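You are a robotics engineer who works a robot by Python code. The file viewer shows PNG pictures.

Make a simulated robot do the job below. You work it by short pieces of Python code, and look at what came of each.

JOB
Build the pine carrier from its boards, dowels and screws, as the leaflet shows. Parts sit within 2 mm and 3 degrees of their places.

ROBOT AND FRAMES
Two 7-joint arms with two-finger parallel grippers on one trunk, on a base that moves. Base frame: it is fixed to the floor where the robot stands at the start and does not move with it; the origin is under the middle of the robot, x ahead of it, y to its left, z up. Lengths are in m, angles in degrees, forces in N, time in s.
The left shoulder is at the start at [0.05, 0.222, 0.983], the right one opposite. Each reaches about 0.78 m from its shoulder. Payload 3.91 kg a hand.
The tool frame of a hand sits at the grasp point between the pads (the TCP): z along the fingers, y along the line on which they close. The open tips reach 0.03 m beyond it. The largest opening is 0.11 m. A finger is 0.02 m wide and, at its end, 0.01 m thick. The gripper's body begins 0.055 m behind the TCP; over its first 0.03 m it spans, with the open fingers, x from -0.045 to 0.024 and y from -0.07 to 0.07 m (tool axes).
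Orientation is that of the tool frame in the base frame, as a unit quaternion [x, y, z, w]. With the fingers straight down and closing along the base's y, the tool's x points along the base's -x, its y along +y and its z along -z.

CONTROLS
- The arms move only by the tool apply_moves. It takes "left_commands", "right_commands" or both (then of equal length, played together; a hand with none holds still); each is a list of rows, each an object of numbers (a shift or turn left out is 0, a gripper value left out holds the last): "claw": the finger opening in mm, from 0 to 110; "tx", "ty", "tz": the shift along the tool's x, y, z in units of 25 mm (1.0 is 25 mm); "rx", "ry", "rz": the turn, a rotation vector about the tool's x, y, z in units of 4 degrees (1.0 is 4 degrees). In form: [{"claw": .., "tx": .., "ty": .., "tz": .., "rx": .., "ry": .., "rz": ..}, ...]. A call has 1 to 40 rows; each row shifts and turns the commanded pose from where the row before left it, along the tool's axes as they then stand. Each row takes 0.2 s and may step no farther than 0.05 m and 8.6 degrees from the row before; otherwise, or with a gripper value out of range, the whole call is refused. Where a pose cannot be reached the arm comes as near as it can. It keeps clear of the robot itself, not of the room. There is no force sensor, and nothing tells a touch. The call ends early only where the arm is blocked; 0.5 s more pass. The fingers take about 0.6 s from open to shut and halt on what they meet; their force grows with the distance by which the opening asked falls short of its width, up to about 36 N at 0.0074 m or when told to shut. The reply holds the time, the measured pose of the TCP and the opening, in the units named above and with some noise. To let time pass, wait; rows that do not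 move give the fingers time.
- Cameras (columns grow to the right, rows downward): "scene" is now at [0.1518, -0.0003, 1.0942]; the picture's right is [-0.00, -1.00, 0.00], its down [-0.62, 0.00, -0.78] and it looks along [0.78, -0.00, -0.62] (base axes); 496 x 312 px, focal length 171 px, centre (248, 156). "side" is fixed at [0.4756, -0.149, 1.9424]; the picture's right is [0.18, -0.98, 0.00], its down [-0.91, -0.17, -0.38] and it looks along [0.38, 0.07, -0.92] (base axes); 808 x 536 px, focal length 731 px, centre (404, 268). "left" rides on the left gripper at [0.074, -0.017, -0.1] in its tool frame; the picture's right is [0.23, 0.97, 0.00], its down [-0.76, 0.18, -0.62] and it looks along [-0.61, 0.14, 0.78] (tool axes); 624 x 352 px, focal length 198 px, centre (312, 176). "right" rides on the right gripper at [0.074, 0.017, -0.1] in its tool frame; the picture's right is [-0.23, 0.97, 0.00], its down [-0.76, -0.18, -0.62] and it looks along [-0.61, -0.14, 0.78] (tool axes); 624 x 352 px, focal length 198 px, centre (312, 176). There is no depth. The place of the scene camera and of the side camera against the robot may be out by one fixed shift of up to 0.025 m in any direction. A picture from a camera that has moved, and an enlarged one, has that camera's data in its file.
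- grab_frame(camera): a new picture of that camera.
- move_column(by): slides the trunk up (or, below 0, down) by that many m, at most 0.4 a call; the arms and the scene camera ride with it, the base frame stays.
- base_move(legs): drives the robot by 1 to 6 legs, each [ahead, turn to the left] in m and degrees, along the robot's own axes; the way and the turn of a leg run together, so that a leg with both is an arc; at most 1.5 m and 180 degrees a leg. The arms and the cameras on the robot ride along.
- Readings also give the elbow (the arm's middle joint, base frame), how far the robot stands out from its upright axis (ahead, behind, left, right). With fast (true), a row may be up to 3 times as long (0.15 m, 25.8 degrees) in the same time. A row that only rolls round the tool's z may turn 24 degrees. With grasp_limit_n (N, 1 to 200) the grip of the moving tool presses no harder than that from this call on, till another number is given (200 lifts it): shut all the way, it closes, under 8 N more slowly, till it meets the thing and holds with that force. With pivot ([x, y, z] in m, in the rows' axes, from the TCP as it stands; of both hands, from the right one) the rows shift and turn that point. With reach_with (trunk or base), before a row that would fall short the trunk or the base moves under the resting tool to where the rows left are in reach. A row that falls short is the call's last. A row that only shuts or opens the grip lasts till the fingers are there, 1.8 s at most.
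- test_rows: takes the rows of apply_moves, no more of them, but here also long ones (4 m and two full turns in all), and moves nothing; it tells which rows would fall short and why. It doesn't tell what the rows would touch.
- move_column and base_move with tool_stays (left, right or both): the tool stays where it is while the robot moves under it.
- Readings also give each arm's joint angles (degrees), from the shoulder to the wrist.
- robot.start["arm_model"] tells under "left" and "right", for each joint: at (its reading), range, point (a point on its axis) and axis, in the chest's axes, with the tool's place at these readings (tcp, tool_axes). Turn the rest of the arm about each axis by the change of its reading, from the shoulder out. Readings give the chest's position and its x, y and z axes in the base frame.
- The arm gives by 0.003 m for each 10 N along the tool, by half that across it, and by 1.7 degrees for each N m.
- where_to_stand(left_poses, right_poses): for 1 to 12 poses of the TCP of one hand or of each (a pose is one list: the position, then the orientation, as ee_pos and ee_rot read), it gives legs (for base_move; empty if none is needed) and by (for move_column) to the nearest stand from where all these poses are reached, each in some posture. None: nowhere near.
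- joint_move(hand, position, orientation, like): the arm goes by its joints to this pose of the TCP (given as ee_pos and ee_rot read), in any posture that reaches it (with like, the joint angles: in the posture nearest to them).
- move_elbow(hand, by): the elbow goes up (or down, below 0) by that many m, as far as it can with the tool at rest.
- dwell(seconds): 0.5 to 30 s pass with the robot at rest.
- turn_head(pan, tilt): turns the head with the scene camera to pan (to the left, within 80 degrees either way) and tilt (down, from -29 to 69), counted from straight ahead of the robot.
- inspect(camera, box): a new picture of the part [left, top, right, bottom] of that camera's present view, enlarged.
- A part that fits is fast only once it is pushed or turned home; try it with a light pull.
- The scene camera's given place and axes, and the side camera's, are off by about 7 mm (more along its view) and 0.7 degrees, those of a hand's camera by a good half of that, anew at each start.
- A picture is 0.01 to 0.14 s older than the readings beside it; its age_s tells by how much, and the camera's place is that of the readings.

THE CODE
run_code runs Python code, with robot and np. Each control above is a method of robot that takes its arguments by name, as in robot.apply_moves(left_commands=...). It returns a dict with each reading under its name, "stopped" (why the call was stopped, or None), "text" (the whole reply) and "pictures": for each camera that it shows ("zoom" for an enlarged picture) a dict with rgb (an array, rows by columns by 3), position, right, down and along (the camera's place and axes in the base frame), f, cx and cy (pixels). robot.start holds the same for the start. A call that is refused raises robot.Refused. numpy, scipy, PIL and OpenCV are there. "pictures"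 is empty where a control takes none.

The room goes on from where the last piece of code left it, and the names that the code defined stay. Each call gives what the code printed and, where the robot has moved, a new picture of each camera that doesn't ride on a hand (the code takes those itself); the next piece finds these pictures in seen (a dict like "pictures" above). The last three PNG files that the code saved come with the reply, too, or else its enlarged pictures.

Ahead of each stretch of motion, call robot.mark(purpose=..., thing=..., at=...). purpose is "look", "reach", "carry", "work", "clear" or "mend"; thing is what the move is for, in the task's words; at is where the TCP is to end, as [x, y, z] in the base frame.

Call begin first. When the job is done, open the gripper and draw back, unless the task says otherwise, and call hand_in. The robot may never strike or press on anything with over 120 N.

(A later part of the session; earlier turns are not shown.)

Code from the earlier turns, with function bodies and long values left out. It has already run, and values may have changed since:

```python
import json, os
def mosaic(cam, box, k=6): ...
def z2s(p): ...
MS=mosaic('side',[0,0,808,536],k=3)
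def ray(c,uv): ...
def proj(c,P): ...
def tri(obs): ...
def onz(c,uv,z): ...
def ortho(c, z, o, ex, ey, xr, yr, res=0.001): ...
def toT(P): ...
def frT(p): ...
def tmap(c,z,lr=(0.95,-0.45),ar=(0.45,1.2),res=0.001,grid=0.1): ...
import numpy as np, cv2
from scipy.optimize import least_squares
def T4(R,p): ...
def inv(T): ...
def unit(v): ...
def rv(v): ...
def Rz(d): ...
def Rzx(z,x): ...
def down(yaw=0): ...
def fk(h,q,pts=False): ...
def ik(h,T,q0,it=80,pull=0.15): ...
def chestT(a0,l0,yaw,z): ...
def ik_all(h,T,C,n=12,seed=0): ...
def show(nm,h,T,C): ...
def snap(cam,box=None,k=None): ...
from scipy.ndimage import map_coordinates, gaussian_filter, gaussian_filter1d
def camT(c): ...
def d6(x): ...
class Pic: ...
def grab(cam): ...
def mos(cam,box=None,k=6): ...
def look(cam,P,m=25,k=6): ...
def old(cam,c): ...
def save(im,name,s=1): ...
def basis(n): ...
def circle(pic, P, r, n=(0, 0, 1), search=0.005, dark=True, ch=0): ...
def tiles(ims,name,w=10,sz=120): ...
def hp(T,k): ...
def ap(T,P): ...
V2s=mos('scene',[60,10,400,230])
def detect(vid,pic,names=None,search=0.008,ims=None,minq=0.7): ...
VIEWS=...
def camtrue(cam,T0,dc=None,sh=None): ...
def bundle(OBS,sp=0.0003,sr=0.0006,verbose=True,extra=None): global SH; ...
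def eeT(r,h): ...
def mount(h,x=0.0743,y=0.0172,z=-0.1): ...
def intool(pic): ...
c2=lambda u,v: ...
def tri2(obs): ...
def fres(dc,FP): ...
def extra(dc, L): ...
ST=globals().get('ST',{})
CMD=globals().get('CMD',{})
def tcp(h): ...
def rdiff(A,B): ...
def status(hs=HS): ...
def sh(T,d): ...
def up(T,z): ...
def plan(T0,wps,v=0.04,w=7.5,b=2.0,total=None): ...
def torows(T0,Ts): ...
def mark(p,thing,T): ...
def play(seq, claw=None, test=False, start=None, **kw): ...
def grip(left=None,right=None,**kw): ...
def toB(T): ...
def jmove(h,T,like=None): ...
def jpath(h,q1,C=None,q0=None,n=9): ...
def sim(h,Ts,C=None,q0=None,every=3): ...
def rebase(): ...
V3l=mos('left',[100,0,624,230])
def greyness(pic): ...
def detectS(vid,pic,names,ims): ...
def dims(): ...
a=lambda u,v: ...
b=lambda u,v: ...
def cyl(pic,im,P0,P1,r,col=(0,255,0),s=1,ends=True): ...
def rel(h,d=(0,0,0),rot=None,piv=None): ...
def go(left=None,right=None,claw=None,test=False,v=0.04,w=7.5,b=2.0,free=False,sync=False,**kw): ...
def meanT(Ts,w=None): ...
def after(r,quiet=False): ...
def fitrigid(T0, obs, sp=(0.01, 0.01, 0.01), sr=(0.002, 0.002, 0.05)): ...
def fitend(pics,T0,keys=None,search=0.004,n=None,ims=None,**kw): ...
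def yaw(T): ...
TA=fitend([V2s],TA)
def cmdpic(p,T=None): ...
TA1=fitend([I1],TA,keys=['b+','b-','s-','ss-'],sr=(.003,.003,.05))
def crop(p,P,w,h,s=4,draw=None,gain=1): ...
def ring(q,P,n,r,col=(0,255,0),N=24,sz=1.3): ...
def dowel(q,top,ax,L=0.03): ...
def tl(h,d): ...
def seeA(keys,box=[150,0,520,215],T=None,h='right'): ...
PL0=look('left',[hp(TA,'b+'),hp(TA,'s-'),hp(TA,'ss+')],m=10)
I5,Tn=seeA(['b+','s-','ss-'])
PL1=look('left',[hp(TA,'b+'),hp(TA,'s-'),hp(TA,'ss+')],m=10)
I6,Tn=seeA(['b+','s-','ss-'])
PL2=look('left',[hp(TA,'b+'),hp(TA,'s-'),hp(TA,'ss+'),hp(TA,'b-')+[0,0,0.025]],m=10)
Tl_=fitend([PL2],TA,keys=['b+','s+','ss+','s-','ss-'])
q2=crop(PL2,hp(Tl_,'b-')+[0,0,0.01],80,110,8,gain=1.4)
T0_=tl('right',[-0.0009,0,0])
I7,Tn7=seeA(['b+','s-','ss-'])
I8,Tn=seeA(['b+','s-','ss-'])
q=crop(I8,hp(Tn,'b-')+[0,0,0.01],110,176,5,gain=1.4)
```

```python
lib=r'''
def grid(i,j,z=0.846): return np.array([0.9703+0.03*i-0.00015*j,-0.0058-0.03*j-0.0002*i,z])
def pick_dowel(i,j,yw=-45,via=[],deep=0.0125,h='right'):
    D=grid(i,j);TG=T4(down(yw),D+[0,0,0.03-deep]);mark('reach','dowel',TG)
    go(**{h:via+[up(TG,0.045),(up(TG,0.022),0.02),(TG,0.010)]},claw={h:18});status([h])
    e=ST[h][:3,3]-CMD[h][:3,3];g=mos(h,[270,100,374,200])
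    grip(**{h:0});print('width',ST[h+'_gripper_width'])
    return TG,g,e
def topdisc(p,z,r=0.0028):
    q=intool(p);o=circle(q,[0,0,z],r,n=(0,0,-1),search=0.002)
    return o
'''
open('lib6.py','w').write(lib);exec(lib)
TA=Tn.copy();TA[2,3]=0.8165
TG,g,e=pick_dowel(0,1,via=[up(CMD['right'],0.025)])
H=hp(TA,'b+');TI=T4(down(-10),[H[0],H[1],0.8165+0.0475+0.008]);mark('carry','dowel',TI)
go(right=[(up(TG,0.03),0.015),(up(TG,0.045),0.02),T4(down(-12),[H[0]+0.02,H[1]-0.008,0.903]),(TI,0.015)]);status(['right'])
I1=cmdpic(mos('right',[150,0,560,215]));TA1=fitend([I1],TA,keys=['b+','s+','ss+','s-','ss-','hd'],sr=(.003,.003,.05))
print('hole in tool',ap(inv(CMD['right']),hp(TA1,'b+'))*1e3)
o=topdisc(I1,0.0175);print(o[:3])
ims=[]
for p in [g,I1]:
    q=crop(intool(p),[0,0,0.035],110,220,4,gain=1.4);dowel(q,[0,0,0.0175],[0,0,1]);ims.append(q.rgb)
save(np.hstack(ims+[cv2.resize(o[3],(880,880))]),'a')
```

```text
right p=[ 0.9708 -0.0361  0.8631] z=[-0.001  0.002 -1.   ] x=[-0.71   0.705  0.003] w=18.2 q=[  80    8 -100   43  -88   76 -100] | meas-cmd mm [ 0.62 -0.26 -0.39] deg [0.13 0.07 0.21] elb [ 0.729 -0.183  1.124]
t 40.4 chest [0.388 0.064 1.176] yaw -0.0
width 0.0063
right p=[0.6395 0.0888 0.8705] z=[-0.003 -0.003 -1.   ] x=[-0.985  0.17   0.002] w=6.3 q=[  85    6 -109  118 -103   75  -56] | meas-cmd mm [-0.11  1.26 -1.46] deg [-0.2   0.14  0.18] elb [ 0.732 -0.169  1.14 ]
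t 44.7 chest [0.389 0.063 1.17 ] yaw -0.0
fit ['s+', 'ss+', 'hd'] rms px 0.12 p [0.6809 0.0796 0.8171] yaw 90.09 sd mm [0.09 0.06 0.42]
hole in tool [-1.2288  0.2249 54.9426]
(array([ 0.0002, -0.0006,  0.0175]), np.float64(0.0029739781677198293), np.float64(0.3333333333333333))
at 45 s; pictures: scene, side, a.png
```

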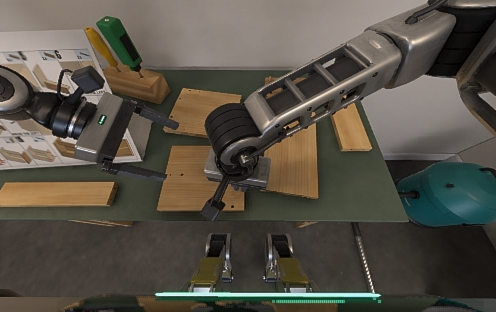

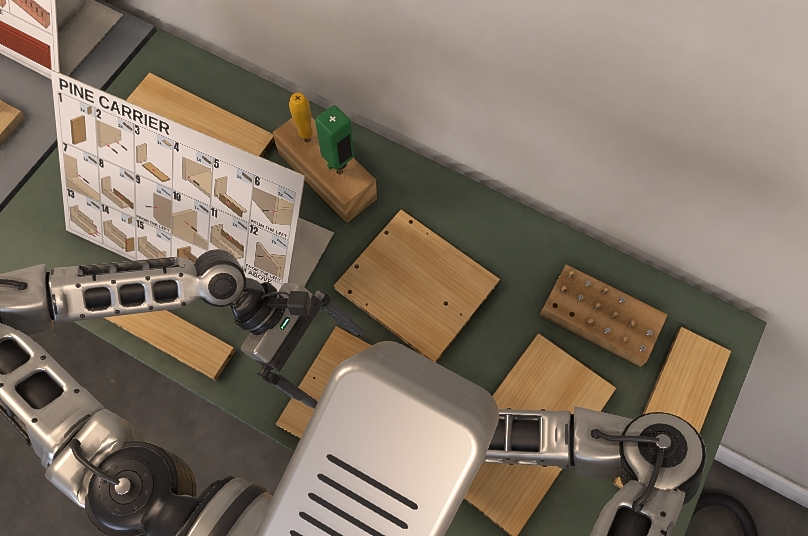

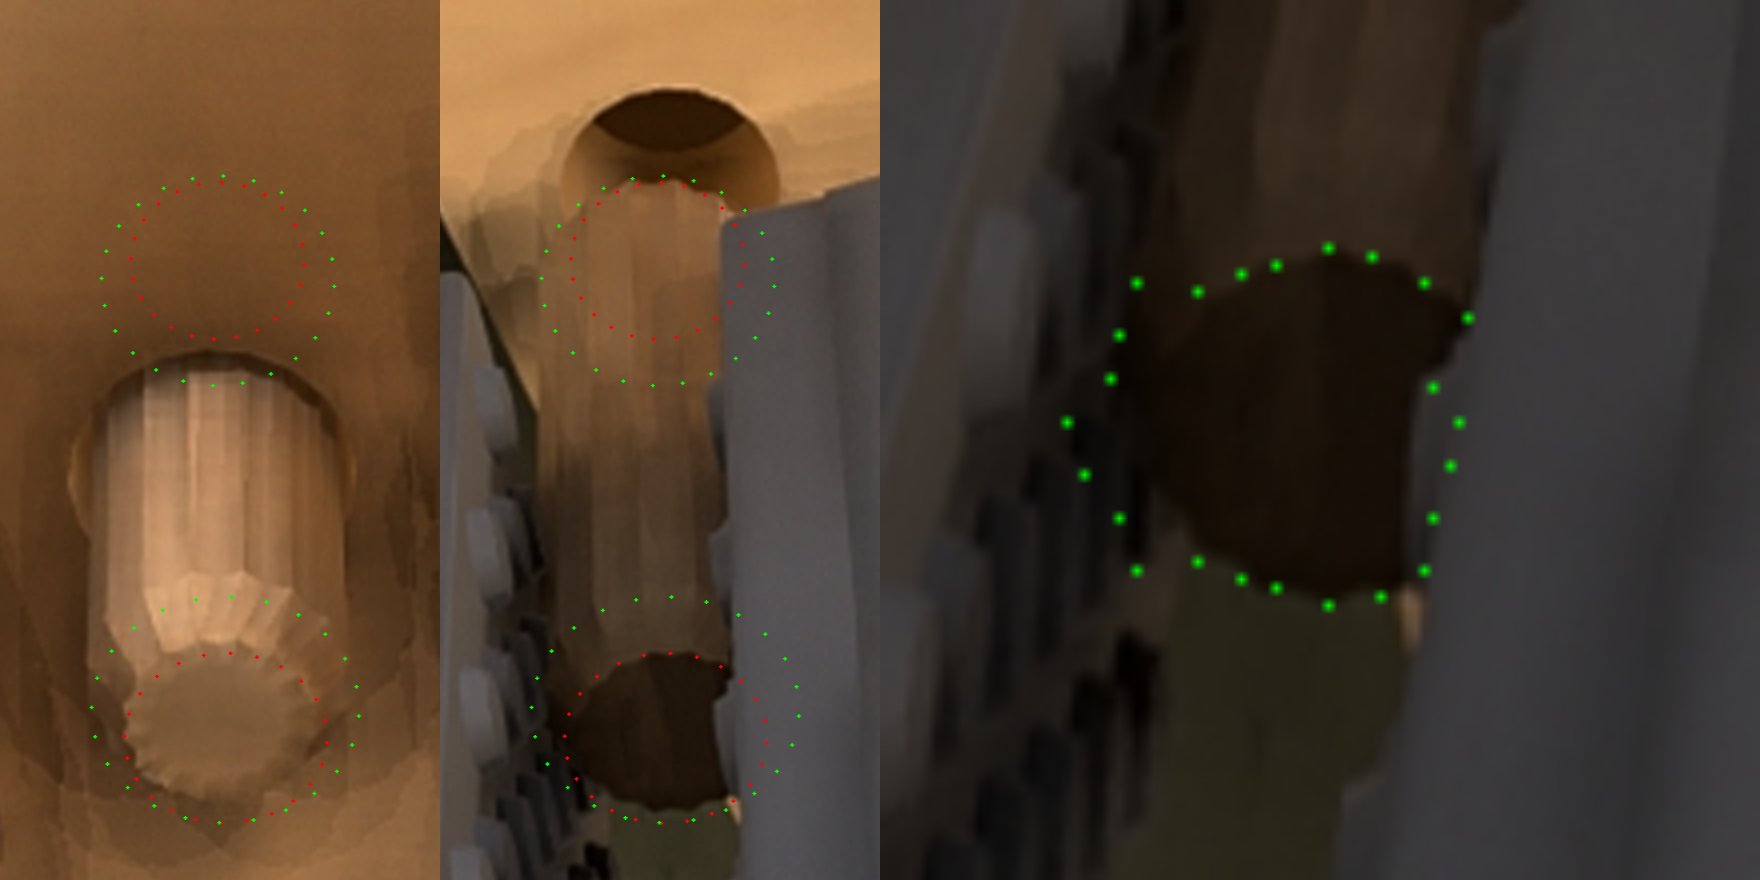

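```python
lib=r'''
def insert_dowel(h,hole,tip,depth=0.0085,over=0.005):
    # hole, tip: in the tool frame; straight hand
    d=np.array(hole)-tip;T1=tl(h,[d[0],d[1],max(d[2]-0.003,0)]);T2=tl(h,[d[0],d[1],d[2]+depth+over]);mark('work','dowel',T2)
    go(**{h:[(T1,0.005),(T2,0.006)]},b=1.5);status([h]);return ap(T2,[tip[0],tip[1],tip[2]-depth-over])
def press_dowel(h,H,proud,now,force=0.0135):
    # H: hole on the surface, proud: height of the dowel when home, now: its height at present
    R=CMD[h][:3,:3];Tp=T4(R,H+[0,0,0.03+now+0.004]);mark('work','dowel',up(Tp,proud-now-0.004))
    grip(**{h:14})
    go(**{h:[Tp]},v=0.015,b=1.5)
    grip(**{h:0})
    go(**{h:[T4(R,H+[0,0,0.03+proud-force])]},v=0.007,b=1.5);status([h])
'''
open('lib7.py','w').write(lib);exec(lib)
H=insert_dowel('right',np.array([-1.23,0.22,54.94])*1e-3,np.array([0.1,-0.2,47.5])*1e-3);print(H)
I2=cmdpic(mos('right',[150,0,560,215]));Tn=fitend([I2],TA1,keys=['s+','ss+','s-','ss-','hd'],search=0.008,sr=(.003,.003,.05));s_=ap(inv(CMD['right']),hp(Tn,'b+'))*1e3;print('hole in tool',s_)
q=crop(intool(I2),[0,0,0.035],110,220,4,gain=1.4);dowel(q,[0,0,0.0175],[0,0,1]);ims=[q.rgb]
if s_[2]<42.5:
    press_dowel('right',H,0.0188,0.023)
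    I3=cmdpic(mos('right',[150,0,560,215]));Tn=fitend([I3],TA1,keys=['s+','ss+','s-','ss-','hd'],search=0.012,sr=(.003,.003,.05));print('hole in tool',ap(inv(CMD['right']),hp(Tn,'b+'))*1e3)
save(np.hstack(ims),'a')
```

```text
right p=[0.6408 0.0872 0.8545] z=[-0.001 -0.003 -1.   ] x=[-0.985  0.17   0.   ] w=6.3 q=[  84    6 -111  116 -106   74  -57] | meas-cmd mm [-0.24 -0.5   3.45] deg [-0.17  0.05  0.23] elb [ 0.732 -0.173  1.131]
t 46.2 chest [0.388 0.063 1.17 ] yaw -0.0
[0.6409 0.0875 0.8171]
fit ['s+', 'ss+', 'hd'] rms px 0.04 p [0.6807 0.0798 0.8121] yaw 89.89 sd mm [0.08 0.05 0.37]
hole in tool [ 0.2925  0.1695 38.9304]
right p=[0.6406 0.0885 0.8645] z=[ 0.004  0.001 -1.   ] x=[-0.986  0.169 -0.004] w=0.0 q=[  84    6 -109  117 -105   75  -57] | meas-cmd mm [-0.3   1.   12.11] deg [ 0.08 -0.26  0.26] elb [ 0.732 -0.171  1.132]
t 49.9 chest [0.387 0.064 1.169] yaw -0.0
fit ['s+', 'ss+'] rms px 0.01 p [0.6804 0.0778 0.8046] yaw 89.85 sd mm [0.13 0.18 0.43]
hole in tool [ 0.1434 -1.6146 47.8022]
at 50 s; pictures: scene, side, a.png
```

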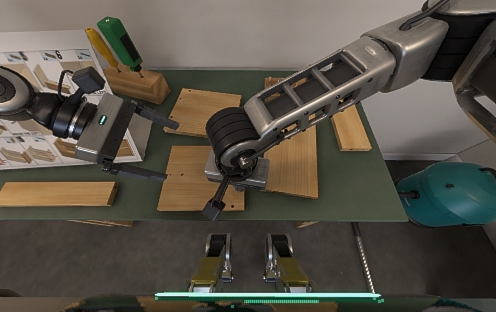

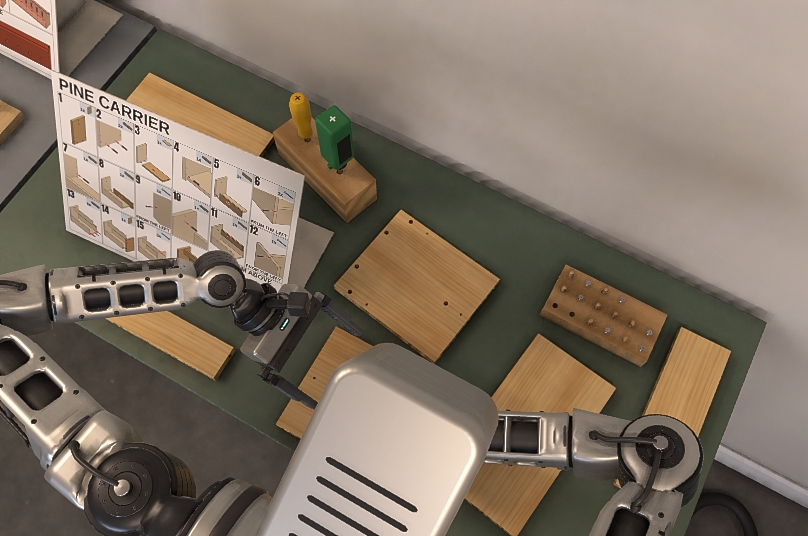

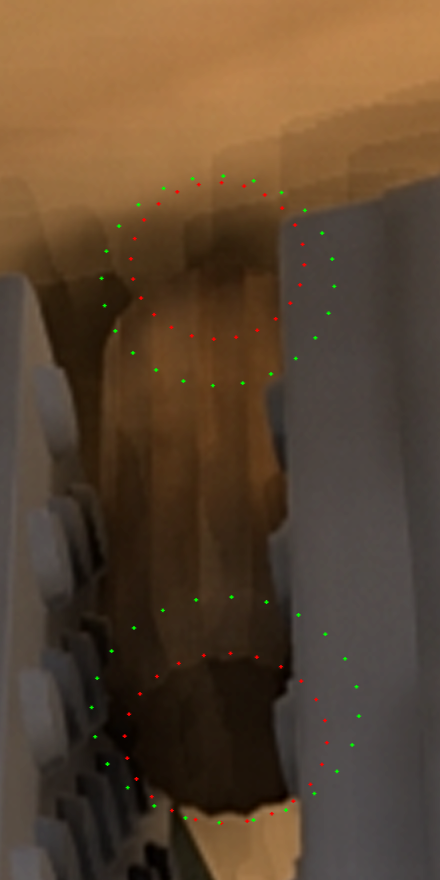

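```python
lib=r'''
def boxedges(lo,hi):
    lo=np.array(lo,float);hi=np.array(hi,float);E=[]
    for ax in range(3):
        i,j=[k for k in range(3) if k!=ax]
        for si in(0,1):
            for sj in(0,1):
                a=lo.copy();a[i]=[lo,hi][si][i];a[j]=[lo,hi][sj][j];b=a.copy();b[ax]=hi[ax]
                E.append((a,b,np.eye(3)[i]*(2*si-1),np.eye(3)[j]*(2*sj-1),'xyz'[i]+'-+'[si]+'xyz'[j]+'-+'[sj]))
    return E
def hidden(o,P,boxes):
    out=np.zeros(len(P),bool)
    for T,lo,hi in boxes:
        Ti=inv(T);a=ap(Ti,o);d=ap(Ti,P)-a;d[np.abs(d)<1e-9]=1e-9
        t1=(np.array(lo)+3e-4-a)/d;t2=(np.array(hi)-3e-4-a)/d;tn=np.minimum(t1,t2).max(1);tf=np.maximum(t1,t2).min(1)
        out|=(tn<tf)&(tn<0.997)&(tf>0)
    return out
def handboxes(h,T=None,w=None):
    T=ST[h] if T is None else T;w=(ST[h+'_gripper_width'] if w is None else w)/2
    return [(T,[-.012,w-.001,-.06],[.012,w+.012,.032]),(T,[-.012,-w-.012,-.06],[.012,-w+.001,.032]),(T,[-.013,w,-.06],[.013,w+.018,.002]),(T,[-.013,-w-.018,-.06],[.013,-w,.002]),(T,[-.04,-.072,-.125],[.026,.072,-.05])]
def feat(pic):
    if not hasattr(pic,'ft') or pic.ft[0].shape!=pic.rgb.shape[:2]:
        f=cv2.GaussianBlur(pic.rgb.astype(np.float32),(0,0),0.8);s=f.sum(2)+15;pic.ft=(s/3,(f[...,0]-f[...,1])/s,(f[...,0]-f[...,2])/s)
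    return pic.ft
def edgeobs(pic,T,boxes,srch,step=0.006,occ=[],sil=False,only=None,skip=[],thr=0.025):
    o=pic.T[:3,3];ob=ap(inv(T),o);Y,C1,C2=feat(pic);out=[];H,W=Y.shape
    for bi,(lo,hi) in enumerate(boxes):
        for a,b,n1,n2,nm in boxedges(lo,hi):
            if (only and not any(all(k[i:i+2] in nm for i in range(0,len(k),2)) for k in only)) or any(all(k[i:i+2] in nm for i in range(0,len(k),2)) for k in skip): continue
            v1=(ob-a)@n1;v2=(ob-a)@n2
            if max(v1,v2)<=0: continue
            issil=min(v1,v2)<=0
            if sil and not issil: continue
            L=np.linalg.norm(b-a);n=max(int(L/step),2);u=(np.arange(n)+0.5)/n;u=0.002/L+u*(1-0.004/L);Pb=a+u[:,None]*(b-a);P=ap(T,Pb)
            dep=(P-o)@pic.T[:3,2];uv=pic.p(P);tg=pic.p(ap(T,Pb+1e-4*unit(b-a)))-uv;tg/=np.linalg.norm(tg,axis=1,keepdims=True)+1e-12;nr=np.stack([-tg[:,1],tg[:,0]],1)
            ok=(dep>0.02)&(uv[:,0]>8)&(uv[:,0]<W-8)&(uv[:,1]>8)&(uv[:,1]<H-8)&~hidden(o,P,occ+[(T,l,h) for j,(l,h) in enumerate(boxes) if j!=bi])
            for k in np.where(ok)[0]:
                S=max(srch*pic.f/dep[k],3);ts=np.arange(-S,S+.01,0.5);g=uv[k]-0.5+ts[:,None,None]*nr[k]+np.arange(-4,5,1.)[None,:,None]*tg[k]
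                pr=[map_coordinates(F,[g[...,1],g[...,0]],order=1,mode='nearest').mean(1) for F in(Y,C1,C2)]
                d=np.sqrt((np.gradient(pr[0])/(pr[0].mean()+10))**2+(3*np.gradient(pr[1]))**2+(1.5*np.gradient(pr[2]))**2)*2
                i=(d*np.exp(-0.5*(ts/S)**2)).argmax()
                if d[i]<thr or i<1 or i>len(ts)-2: continue
                den=d[i-1]-2*d[i]+d[i+1];t=ts[i]+(0.25*(d[i-1]-d[i+1])/den if den<0 else 0).clip(-.5,.5) if den<0 else ts[i]
                out.append((pic,Pb[k],uv[k]+t*nr[k],nr[k],nm,dep[k]/pic.f))
    return out
def fitbox(pics,T0,boxes,srch=(0.005,0.002,0.001),sp=(.01,.01,.01),sr=(.002,.002,.05),holes=[],occ=[],show=None,piv=None,quiet=False,**kw):
    # holes: (body point, body normal, radius)
    T=T0.copy();c=T0[:3,3] if piv is None else ap(T0,piv)
    def mk(x): R=cv2.Rodrigues(x[3:])[0];return T4(R@T0[:3,:3],c+R@(T0[:3,3]-c)+x[:3])
    x=np.zeros(6)
    for S in srch:
        E=[edgeobs(p,T,boxes,S,occ=occ,**kw) for p in pics];G=[(p,np.array([o[1] for o in e]),np.array([o[2] for o in e]),np.array([o[3] for o in e])) for p,e in zip(pics,E) if e];Hs=[]
        for p in pics:
            for P,n,r in holes:
                Pw=ap(T,P);nw=T[:3,:3]@np.array(n,float)
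                if unit(p.T[:3,3]-Pw)@nw<0.2 or hidden(p.T[:3,3],Pw[None],occ)[0]: continue
                o=circle(p,Pw,r,n=nw,search=S)
                if o and o[2]>0.7 and abs(o[1]/r-1)<0.15 and o[4]>0.15: Hs.append((p,np.array(P),p.p(o[0])))
        def f(x):
            T=mk(x);r=[((p.p(ap(T,P))-uv)*n).sum(1)/1.5 for p,P,uv,n in G];r=np.concatenate(r) if r else np.zeros(0);k=1 if S==srch[-1] else 3
            r=r/(1+(r/k)**2)**0.4
            h=np.concatenate([(p.p(ap(T,P))-uv)/0.3 for p,P,uv in Hs]) if Hs else np.zeros(0);h=h/(1+(h/4)**2)**0.3
            return np.r_[r,h,x/np.r_[sp,sr]]
        s=least_squares(f,x,x_scale=1e-3);x=s.x;T=mk(x)
    sd=np.sqrt(np.diag(np.linalg.inv(s.jac.T@s.jac)));fitbox.res={};fitbox.E=E
    for pi,e in enumerate(E):
        for o in e:
            sg=np.sign((o[0].p(ap(T,o[1]))-o[0].p(ap(T,np.mean(boxes[0],0))))@o[3]);fitbox.res.setdefault((pi,o[4]),[]).append(sg*((o[2]-o[0].p(ap(T,o[1])))@o[3])*o[5]*1e3)
    if not quiet:
        print('box p',T[:3,3].round(4),'shift mm',(x[:3]*1e3).round(2),'rot',np.degrees(x[3:]).round(2),'sd',(sd[:3]*1e3).round(2),np.degrees(sd[3:]).round(2),'holes',len(Hs))
        print('   ',' '.join('%d%s:%.2f(%d)'%(k[0],k[1],np.median(v),len(v)) for k,v in fitbox.res.items()))
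    if show:
        ims=[]
        for p,e in zip(pics,E):
            im=drawbox(p,T,boxes)
            for o in e: cv2.circle(im,(int(o[2][0]),int(o[2][1])),2,(255,0,0),-1)
            uv=p.p(ap(T,np.array([q for lo,hi in boxes for a,b,*_ in boxedges(lo,hi) for q in(a,b)])));x0,y0=np.clip(uv.min(0)-40,0,None).astype(int);x1,y1=(uv.max(0)+40).astype(int)
            im=im[y0:y1,x0:x1]
            if im.size: ims.append(im)
        side_by_side(ims,show)
    return T
def drawbox(p,T,boxes,im=None,col=(0,255,0)):
    im=p.rgb.copy() if im is None else im;ob=ap(inv(T),p.T[:3,3])
    for lo,hi in boxes:
        for a,b,n1,n2,nm in boxedges(lo,hi):
            if max((ob-a)@n1,(ob-a)@n2)<=0: continue
            P=ap(T,np.linspace(a,b,30));P=P[(P-p.T[:3,3])@p.T[:3,2]>0.02]
            if len(P)>1: cv2.polylines(im,[np.clip(p.p(P)*16-8,-1e6,1e6).astype(np.int32)],False,col,1,cv2.LINE_AA,4)
    return im
def side_by_side(ims,name,H=900,W=1900):
    ims=[i.rgb if isinstance(i,Pic) else i for i in ims];ims=[cv2.resize(i,(max(1,int(i.shape[1]*H/i.shape[0])),H),interpolation=cv2.INTER_AREA) for i in ims];im=np.hstack(ims);save(im,name,min(1,W/im.shape[1]))
def cbox(L,W,t): return [([-L/2,-W/2,-t/2],[L/2,W/2,t/2])]
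'''
open('lib8.py','w').write(lib);exec(lib)
VS=old('side',MS)
TBo=fitbox([V2s,VS],T4(Rz(-8.5),[0.768,-0.054,0.8085]),cbox(.28,.146,.016),srch=(0.008,0.003,0.002),sp=(.01,.01,.001),show='a')
TS2=fitbox([V2s,VS],T4(Rz(0),[0.903,-0.241,0.8085]),cbox(.28,.085,.016),srch=(0.008,0.003,0.002),sp=(.01,.01,.001))
THd=fitbox([V2s,VS,VIEWS['c1']],T4(Rz(90),[0.627,0.555,0.8095]),cbox(.28,.058,.018),srch=(0.008,0.003,0.002),sp=(.01,.01,.001),show='b')
```

```text
box p [ 0.7703 -0.0534  0.8085] shift mm [2.26 0.6  0.  ] rot [-0.1   0.03 -0.21] sd [0.11 0.07 0.27] [0.1  0.07 0.04] holes 0
    0y-z+:0.22(46) 0y+z-:0.14(46) 0y+z+:0.53(46) 0x-z-:0.15(24) 0x-z+:0.19(24) 0x+z+:-0.38(24) 0x-y-:0.09(2) 0x-y+:0.60(2) 0x+y+:0.20(2) 1y-z+:1.14(45) 1y+z+:0.01(46) 1x-z-:-0.18(23) 1x-z+:-0.19(23) 1x+z+:0.47(24) 1x-y+:-0.48(2)
box p [ 0.9041 -0.2452  0.8067] shift mm [ 1.15 -4.21 -1.8 ] rot [ 0.07 -0.11  0.41] sd [0.13 0.09 0.18] [0.09 0.06 0.04] holes 0
    0y-z+:-0.20(46) 0y+z-:-0.47(46) 0y+z+:0.19(46) 0x-z-:-0.04(14) 0x-z+:0.09(13) 0x+z+:0.14(14) 0x-y-:-0.20(2) 0x-y+:-0.41(2) 0x+y+:-0.01(2) 1y-z+:-0.11(46) 1y+z-:-0.17(46) 1y+z+:-0.02(46) 1x-z-:0.14(14) 1x-z+:0.22(14) 1x+z+:0.29(14) 1x-y-:-0.27(2) 1x-y+:-0.47(2) 1x+y+:-0.25(2)
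box p [0.63   0.5555 0.8084] shift mm [ 3.    0.47 -1.09] rot [ 0.05 -0.07  0.46] sd [0.08 0.19 0.22] [0.07 0.11 0.05] holes 0
    0y-z+:-0.30(23) 0y+z-:-0.18(21) 0y+z+:0.06(18) 0x-z-:-0.36(9) 0x-z+:0.17(9) 0x-y-:-0.24(2) 0x-y+:0.62(2) 1y-z+:0.04(46) 1y+z-:-0.20(46) 1y+z+:1.45(46) 1x-z-:-0.03(9) 1x-z+:0.12(9) 1x+z+:0.10(9) 1x-y-:-0.20(2) 1x-y+:-0.03(2) 1x+y+:-0.25(2) 2y-z+:-0.09(46) 2y+z-:-0.81(46) 2y+z+:0.51(46) 2x-z-:-0.08(9) 2x-z+:0.47(9) 2x+z+:-0.26(9) 2x-y-:0.15(2) 2x-y+:0.83(2) 2x+y+:-0.52(2)
at 50 s; pictures: a.png, b.png
```

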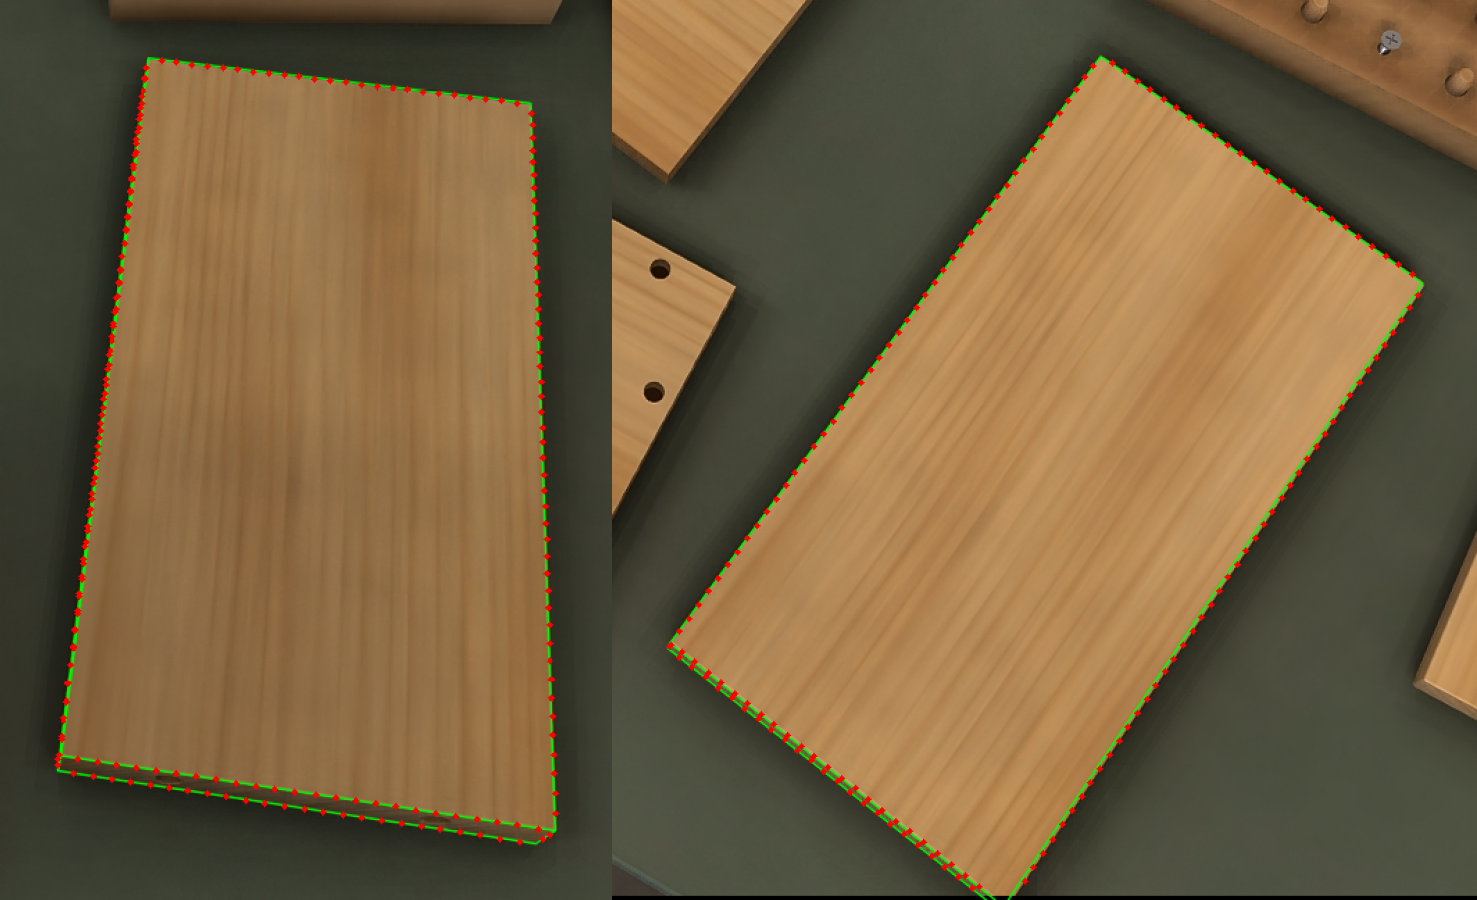

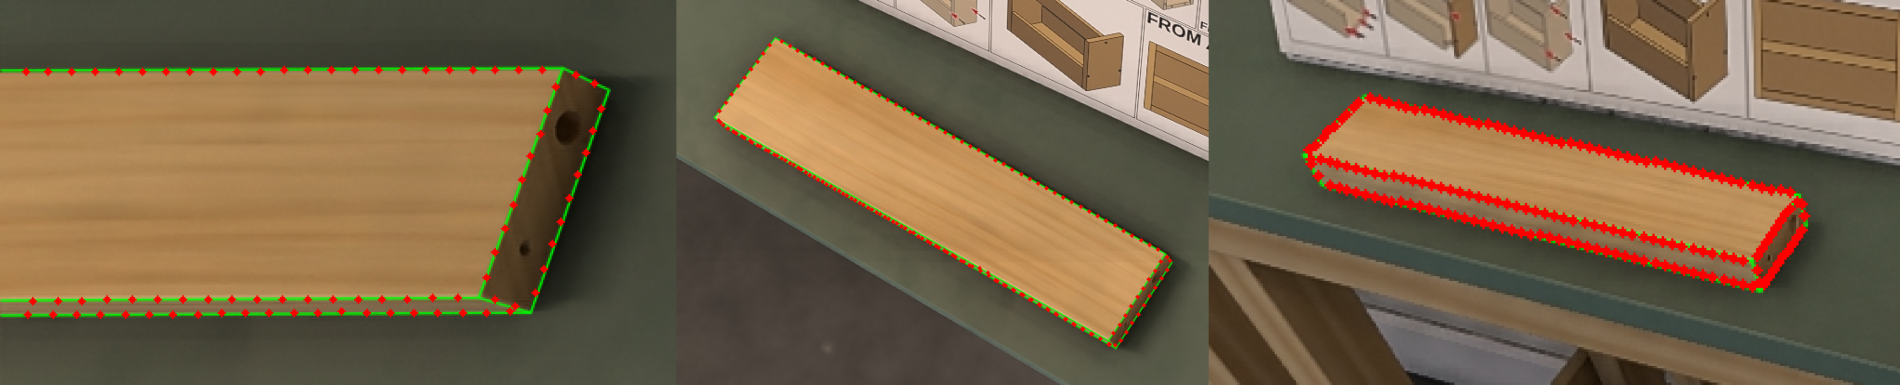

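```python
d=lambda u,v:(u/.5,v/.5)
for nm,uv in [('vent',(1105,335)),('vent tip',(1070,345)),('pelvis low',(1262,260)),('pelvis top',(1320,270)),('waist',(1425,230))]: print(nm,V3l.onp(d(*uv),[0,0.064,0],[0,1,0]))
for nm,uv in [('thigh',(985,200)),('thigh top',(1245,45))]: print(nm,V3l.onp(d(*uv),[0,0.064-0.14,0],[0,1,0]))
im=V3l.rect([0.575,0.1,0.8005],[1,0,0],[0,1,0],0.02,0.03,0.0001).copy();cv2.line(im,(200,0),(200,600),(0,255,0),1)
im2=V2s.rect([0.575,0.1,0.8005],[1,0,0],[0,1,0],0.02,0.03,0.0001).copy();cv2.line(im2,(200,0),(200,600),(0,255,0),1)
save(np.hstack([im,im2]),'a')
Rb=TBo[:3,:3];PF=ap(TBo,[0.14+0.016,0,0]);print(PF,yaw(TBo))
TP0=T4(down(yaw(TBo)),[PF[0],PF[1],0.8005+0.0045+0.03])
TP1=T4(down(0),[0.512+0.28+0.010,-0.048,TP0[2,3]])
go(right=[up(CMD['right'],0.045),up(TP0,0.06),(up(TP0,0.02),0.02),(TP0,0.012),(TP1,0.015)],test=True)
```

```text
vent [0.4115 0.064  0.7903]
vent tip [0.4184 0.064  0.7738]
pelvis low [0.4092 0.064  0.866 ]
pelvis top [0.3816 0.064  0.8693]
waist [0.377  0.064  0.9002]
thigh [ 0.4377 -0.076   0.717 ]
thigh top [ 0.3951 -0.076   0.8522]
[ 0.9245 -0.077   0.8085] -8.7133949218178
24 rows: every row is in reach
at 50 s; pictures: scene, side, a.png
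```

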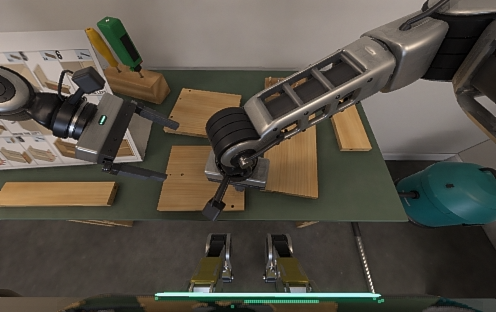

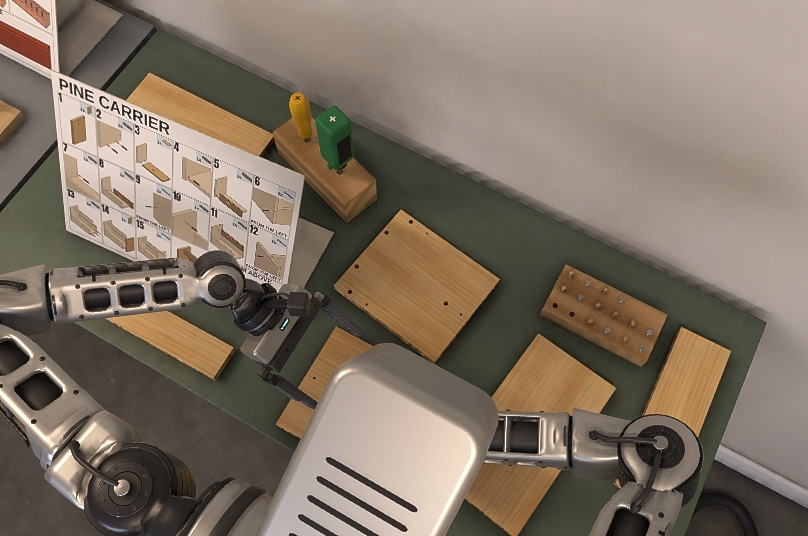

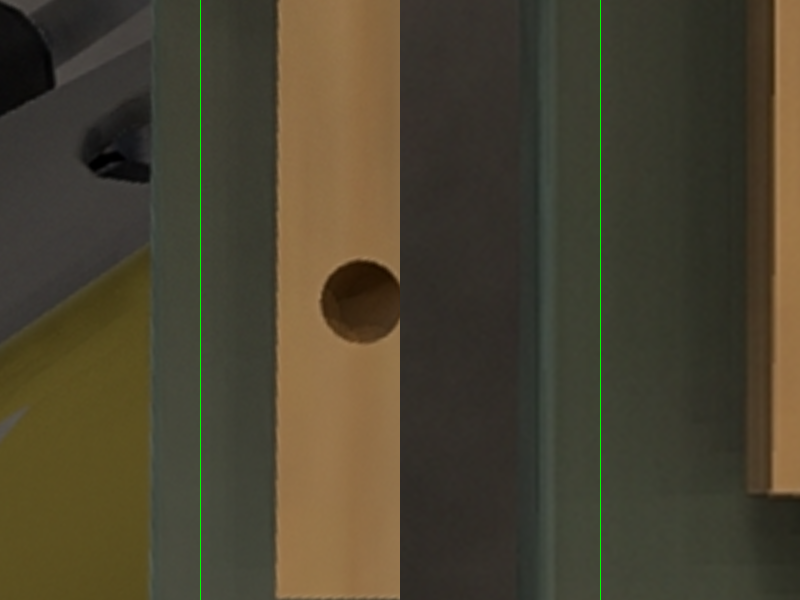

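```python
TP1=T4(down(0),[0.476+0.28+0.010,-0.048,TP0[2,3]])
mark('reach','bottom board',TP0)
go(right=[up(CMD['right'],0.05),up(TP0,0.06),(up(TP0,0.02),0.02),(TP0,0.012)],claw={'right':{3:80}});status(['right'])
p=mos('right',[150,60,500,220],k=3);save(p,'a')
mark('work','bottom board',TP1)
go(right=[(sh(TP0,[-0.012,0.002,0]),0.008),(T4(down(-2),[TP0[0,3]-0.09,-0.054,TP0[2,3]]),0.018),(TP1,0.016)]);status(['right'])
```

```text
right p=[ 0.9255 -0.0777  0.8347] z=[ 0.003  0.004 -1.   ] x=[-0.988  0.152 -0.002] w=80.1 q=[  81   22 -105   65  -90   70 -127] | meas-cmd mm [ 1.04 -0.71 -0.33] deg [ 0.21 -0.14 -0.04] elb [ 0.715 -0.253  1.12 ]
t 53.4 chest [0.388 0.065 1.17 ] yaw -0.0
right p=[ 0.7752 -0.0479  0.8376] z=[ 0.027  0.007 -1.   ] x=[-1.     0.017 -0.027] w=80.7 q=[  84   33 -111  108 -105   68 -100] | meas-cmd mm [9.24 0.11 2.59] deg [ 0.41 -1.53 -0.94] elb [ 0.693 -0.305  1.133]
t 56.3 chest [0.388 0.064 1.172] yaw -0.0
at 56 s; pictures: scene, side, a.png
```

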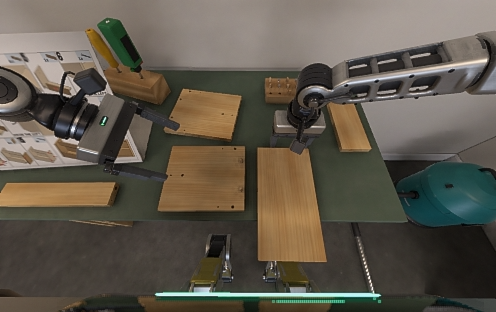

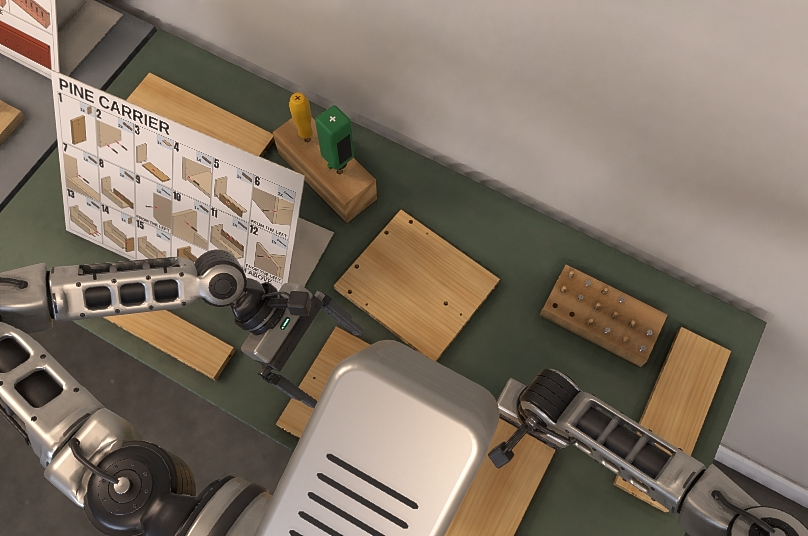

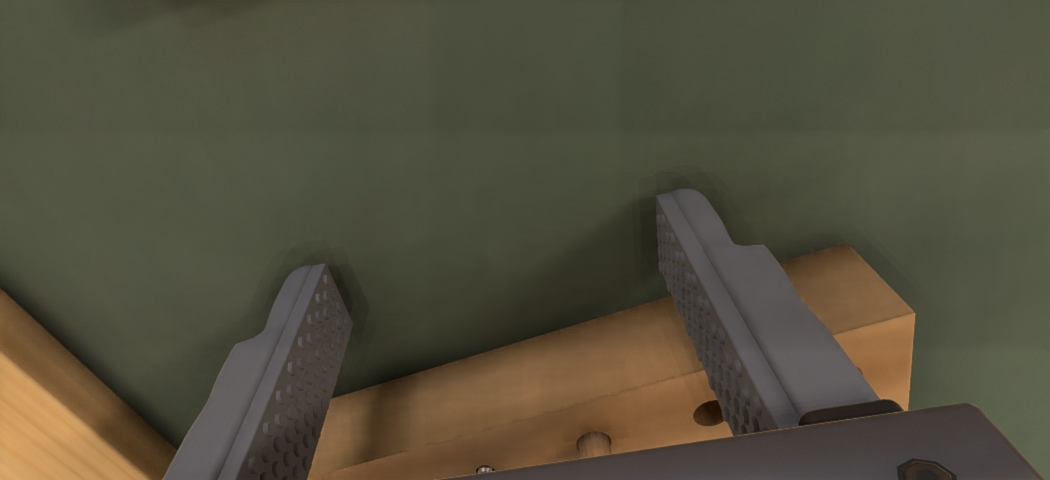

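```python
p=mos('right',[0,0,624,240],k=3);save(p,'a')
s=mos('scene',[180,60,400,312],k=4);save(s,'b')
print(tcp('right'))
```

```text
[[-0.9995  0.0175  0.0264  0.7759]
 [ 0.0176  0.9998  0.0054 -0.0481]
 [-0.0263  0.0059 -0.9996  0.8381]
 [ 0.      0.      0.      1.    ]]
at 56 s; pictures: a.png, b.png
```

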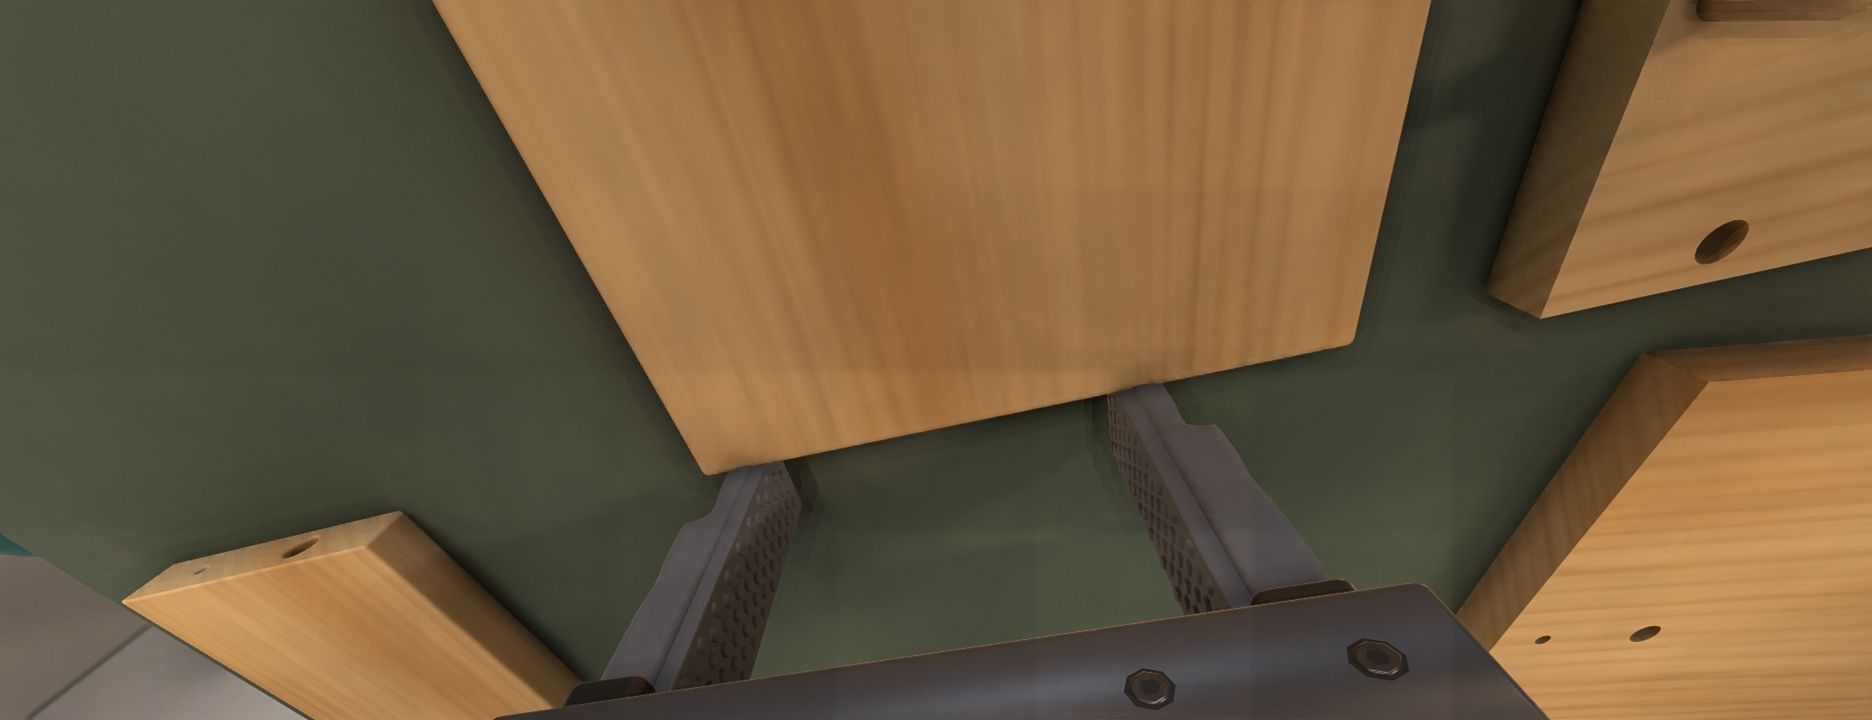

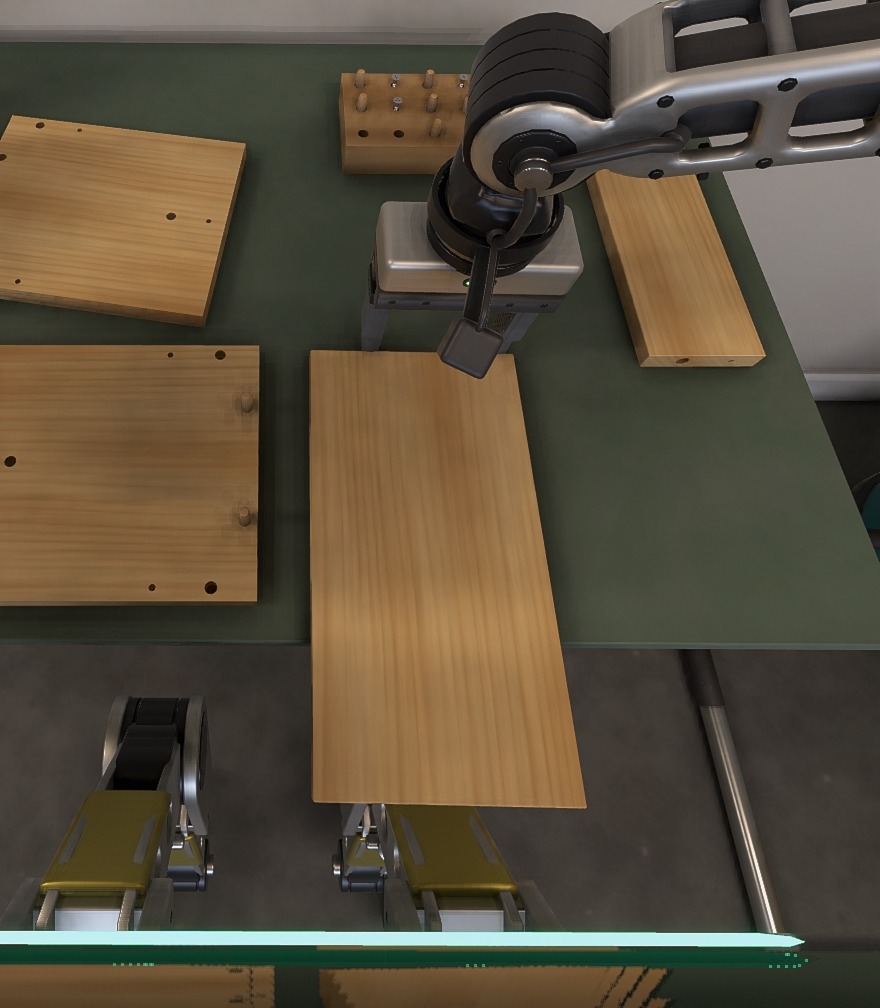

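```python
pl=mos('left',[300,0,624,200],k=4);save(pl,'a')
TB1=fitbox([s],T4(Rz(-1),[0.625,-0.04,0.8085]),cbox(.28,.147,.016),srch=(0.012,0.004,0.002),sp=(.02,.02,.003),sr=(.02,.02,.05),show='b',occ=handboxes('right'))
```

```text
box p [ 0.6246 -0.0278  0.8077] shift mm [-0.39 12.19 -0.76] rot [-0.35 -0.84  0.12] sd [0.15 0.13 0.55] [0.44 0.3  0.08] holes 0
    0y-z+:-0.08(46) 0y+z-:-0.57(46) 0y+z+:0.21(46) 0x-z+:0.05(24) 0x+z+:0.20(18) 0x-y+:-0.43(2) 0x+y+:-0.68(2)
at 56 s; pictures: a.png, b.png
```

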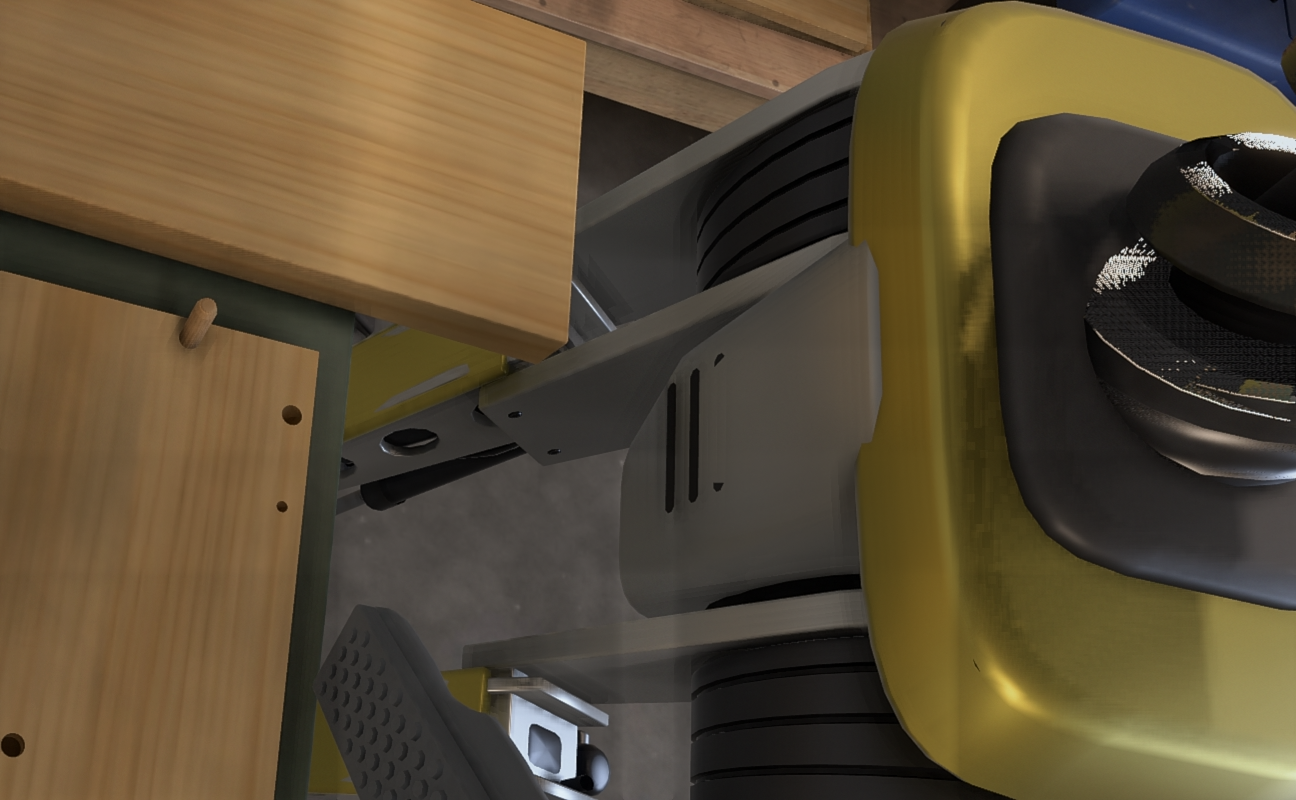

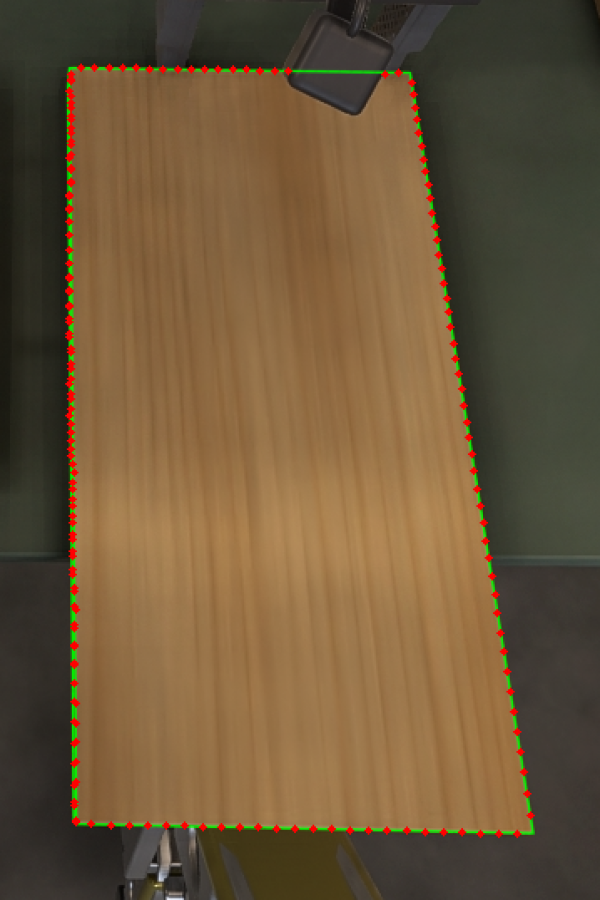

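```python
Tst=T4(down(-10),[0.6409,0.0875,0.8524])
for T in plan(Tst,[up(Tst,0.05),up(TP0,0.06),(up(TP0,0.02),0.02),(TP0,0.012)]): print(ap(inv(TBo),ap(T,[0.01,0,0.03])))
print(ST['stands out'],ST['robot x, y, heading'],ST['chest axes'])
fs=sorted([f for f in os.listdir('.') if f.endswith('.png')],key=os.path.getmtime);print(len(fs),fs[-45:])
```

```text
[-0.1592  0.1199  0.0239]
[-0.155   0.1181  0.0469]
[-0.1348  0.1102  0.0621]
[-0.1011  0.097   0.0626]
[-0.0663  0.0833  0.0618]
[-0.0314  0.0696  0.0609]
[0.0035 0.0559 0.0601]
[0.0384 0.0422 0.0592]
[0.0732 0.0285 0.0583]
[0.1081 0.0148 0.0575]
[0.1353 0.0041 0.0527]
[ 0.1458 -0.      0.0393]
[ 0.146  -0.      0.0219]
[ 0.146  -0.      0.0079]
[ 0.146   0.     -0.0005]
[ 0.146   0.     -0.0035]
[0.43, 0.293, 0.58, 0.436] [0.3869, -0.067, -18.9] [[0.9463, -0.3234, -0.0001], [0.3234, 0.9463, 0.0001], [0.0, -0.0002, 1.0]]
17 ['leaf.png', 'leaf1.png', 'leaf2.png', 'leaf3.png', 'leaf4.png', 'blk.png', 'tools.png', 'ends.png', 'scene5.png', 'l.png', 'r.png', 's.png', 'map.png', 'sc.png', 'c.png', 'a.png', 'b.png']
at 56 s; pictures: none, as the robot has not moved
```

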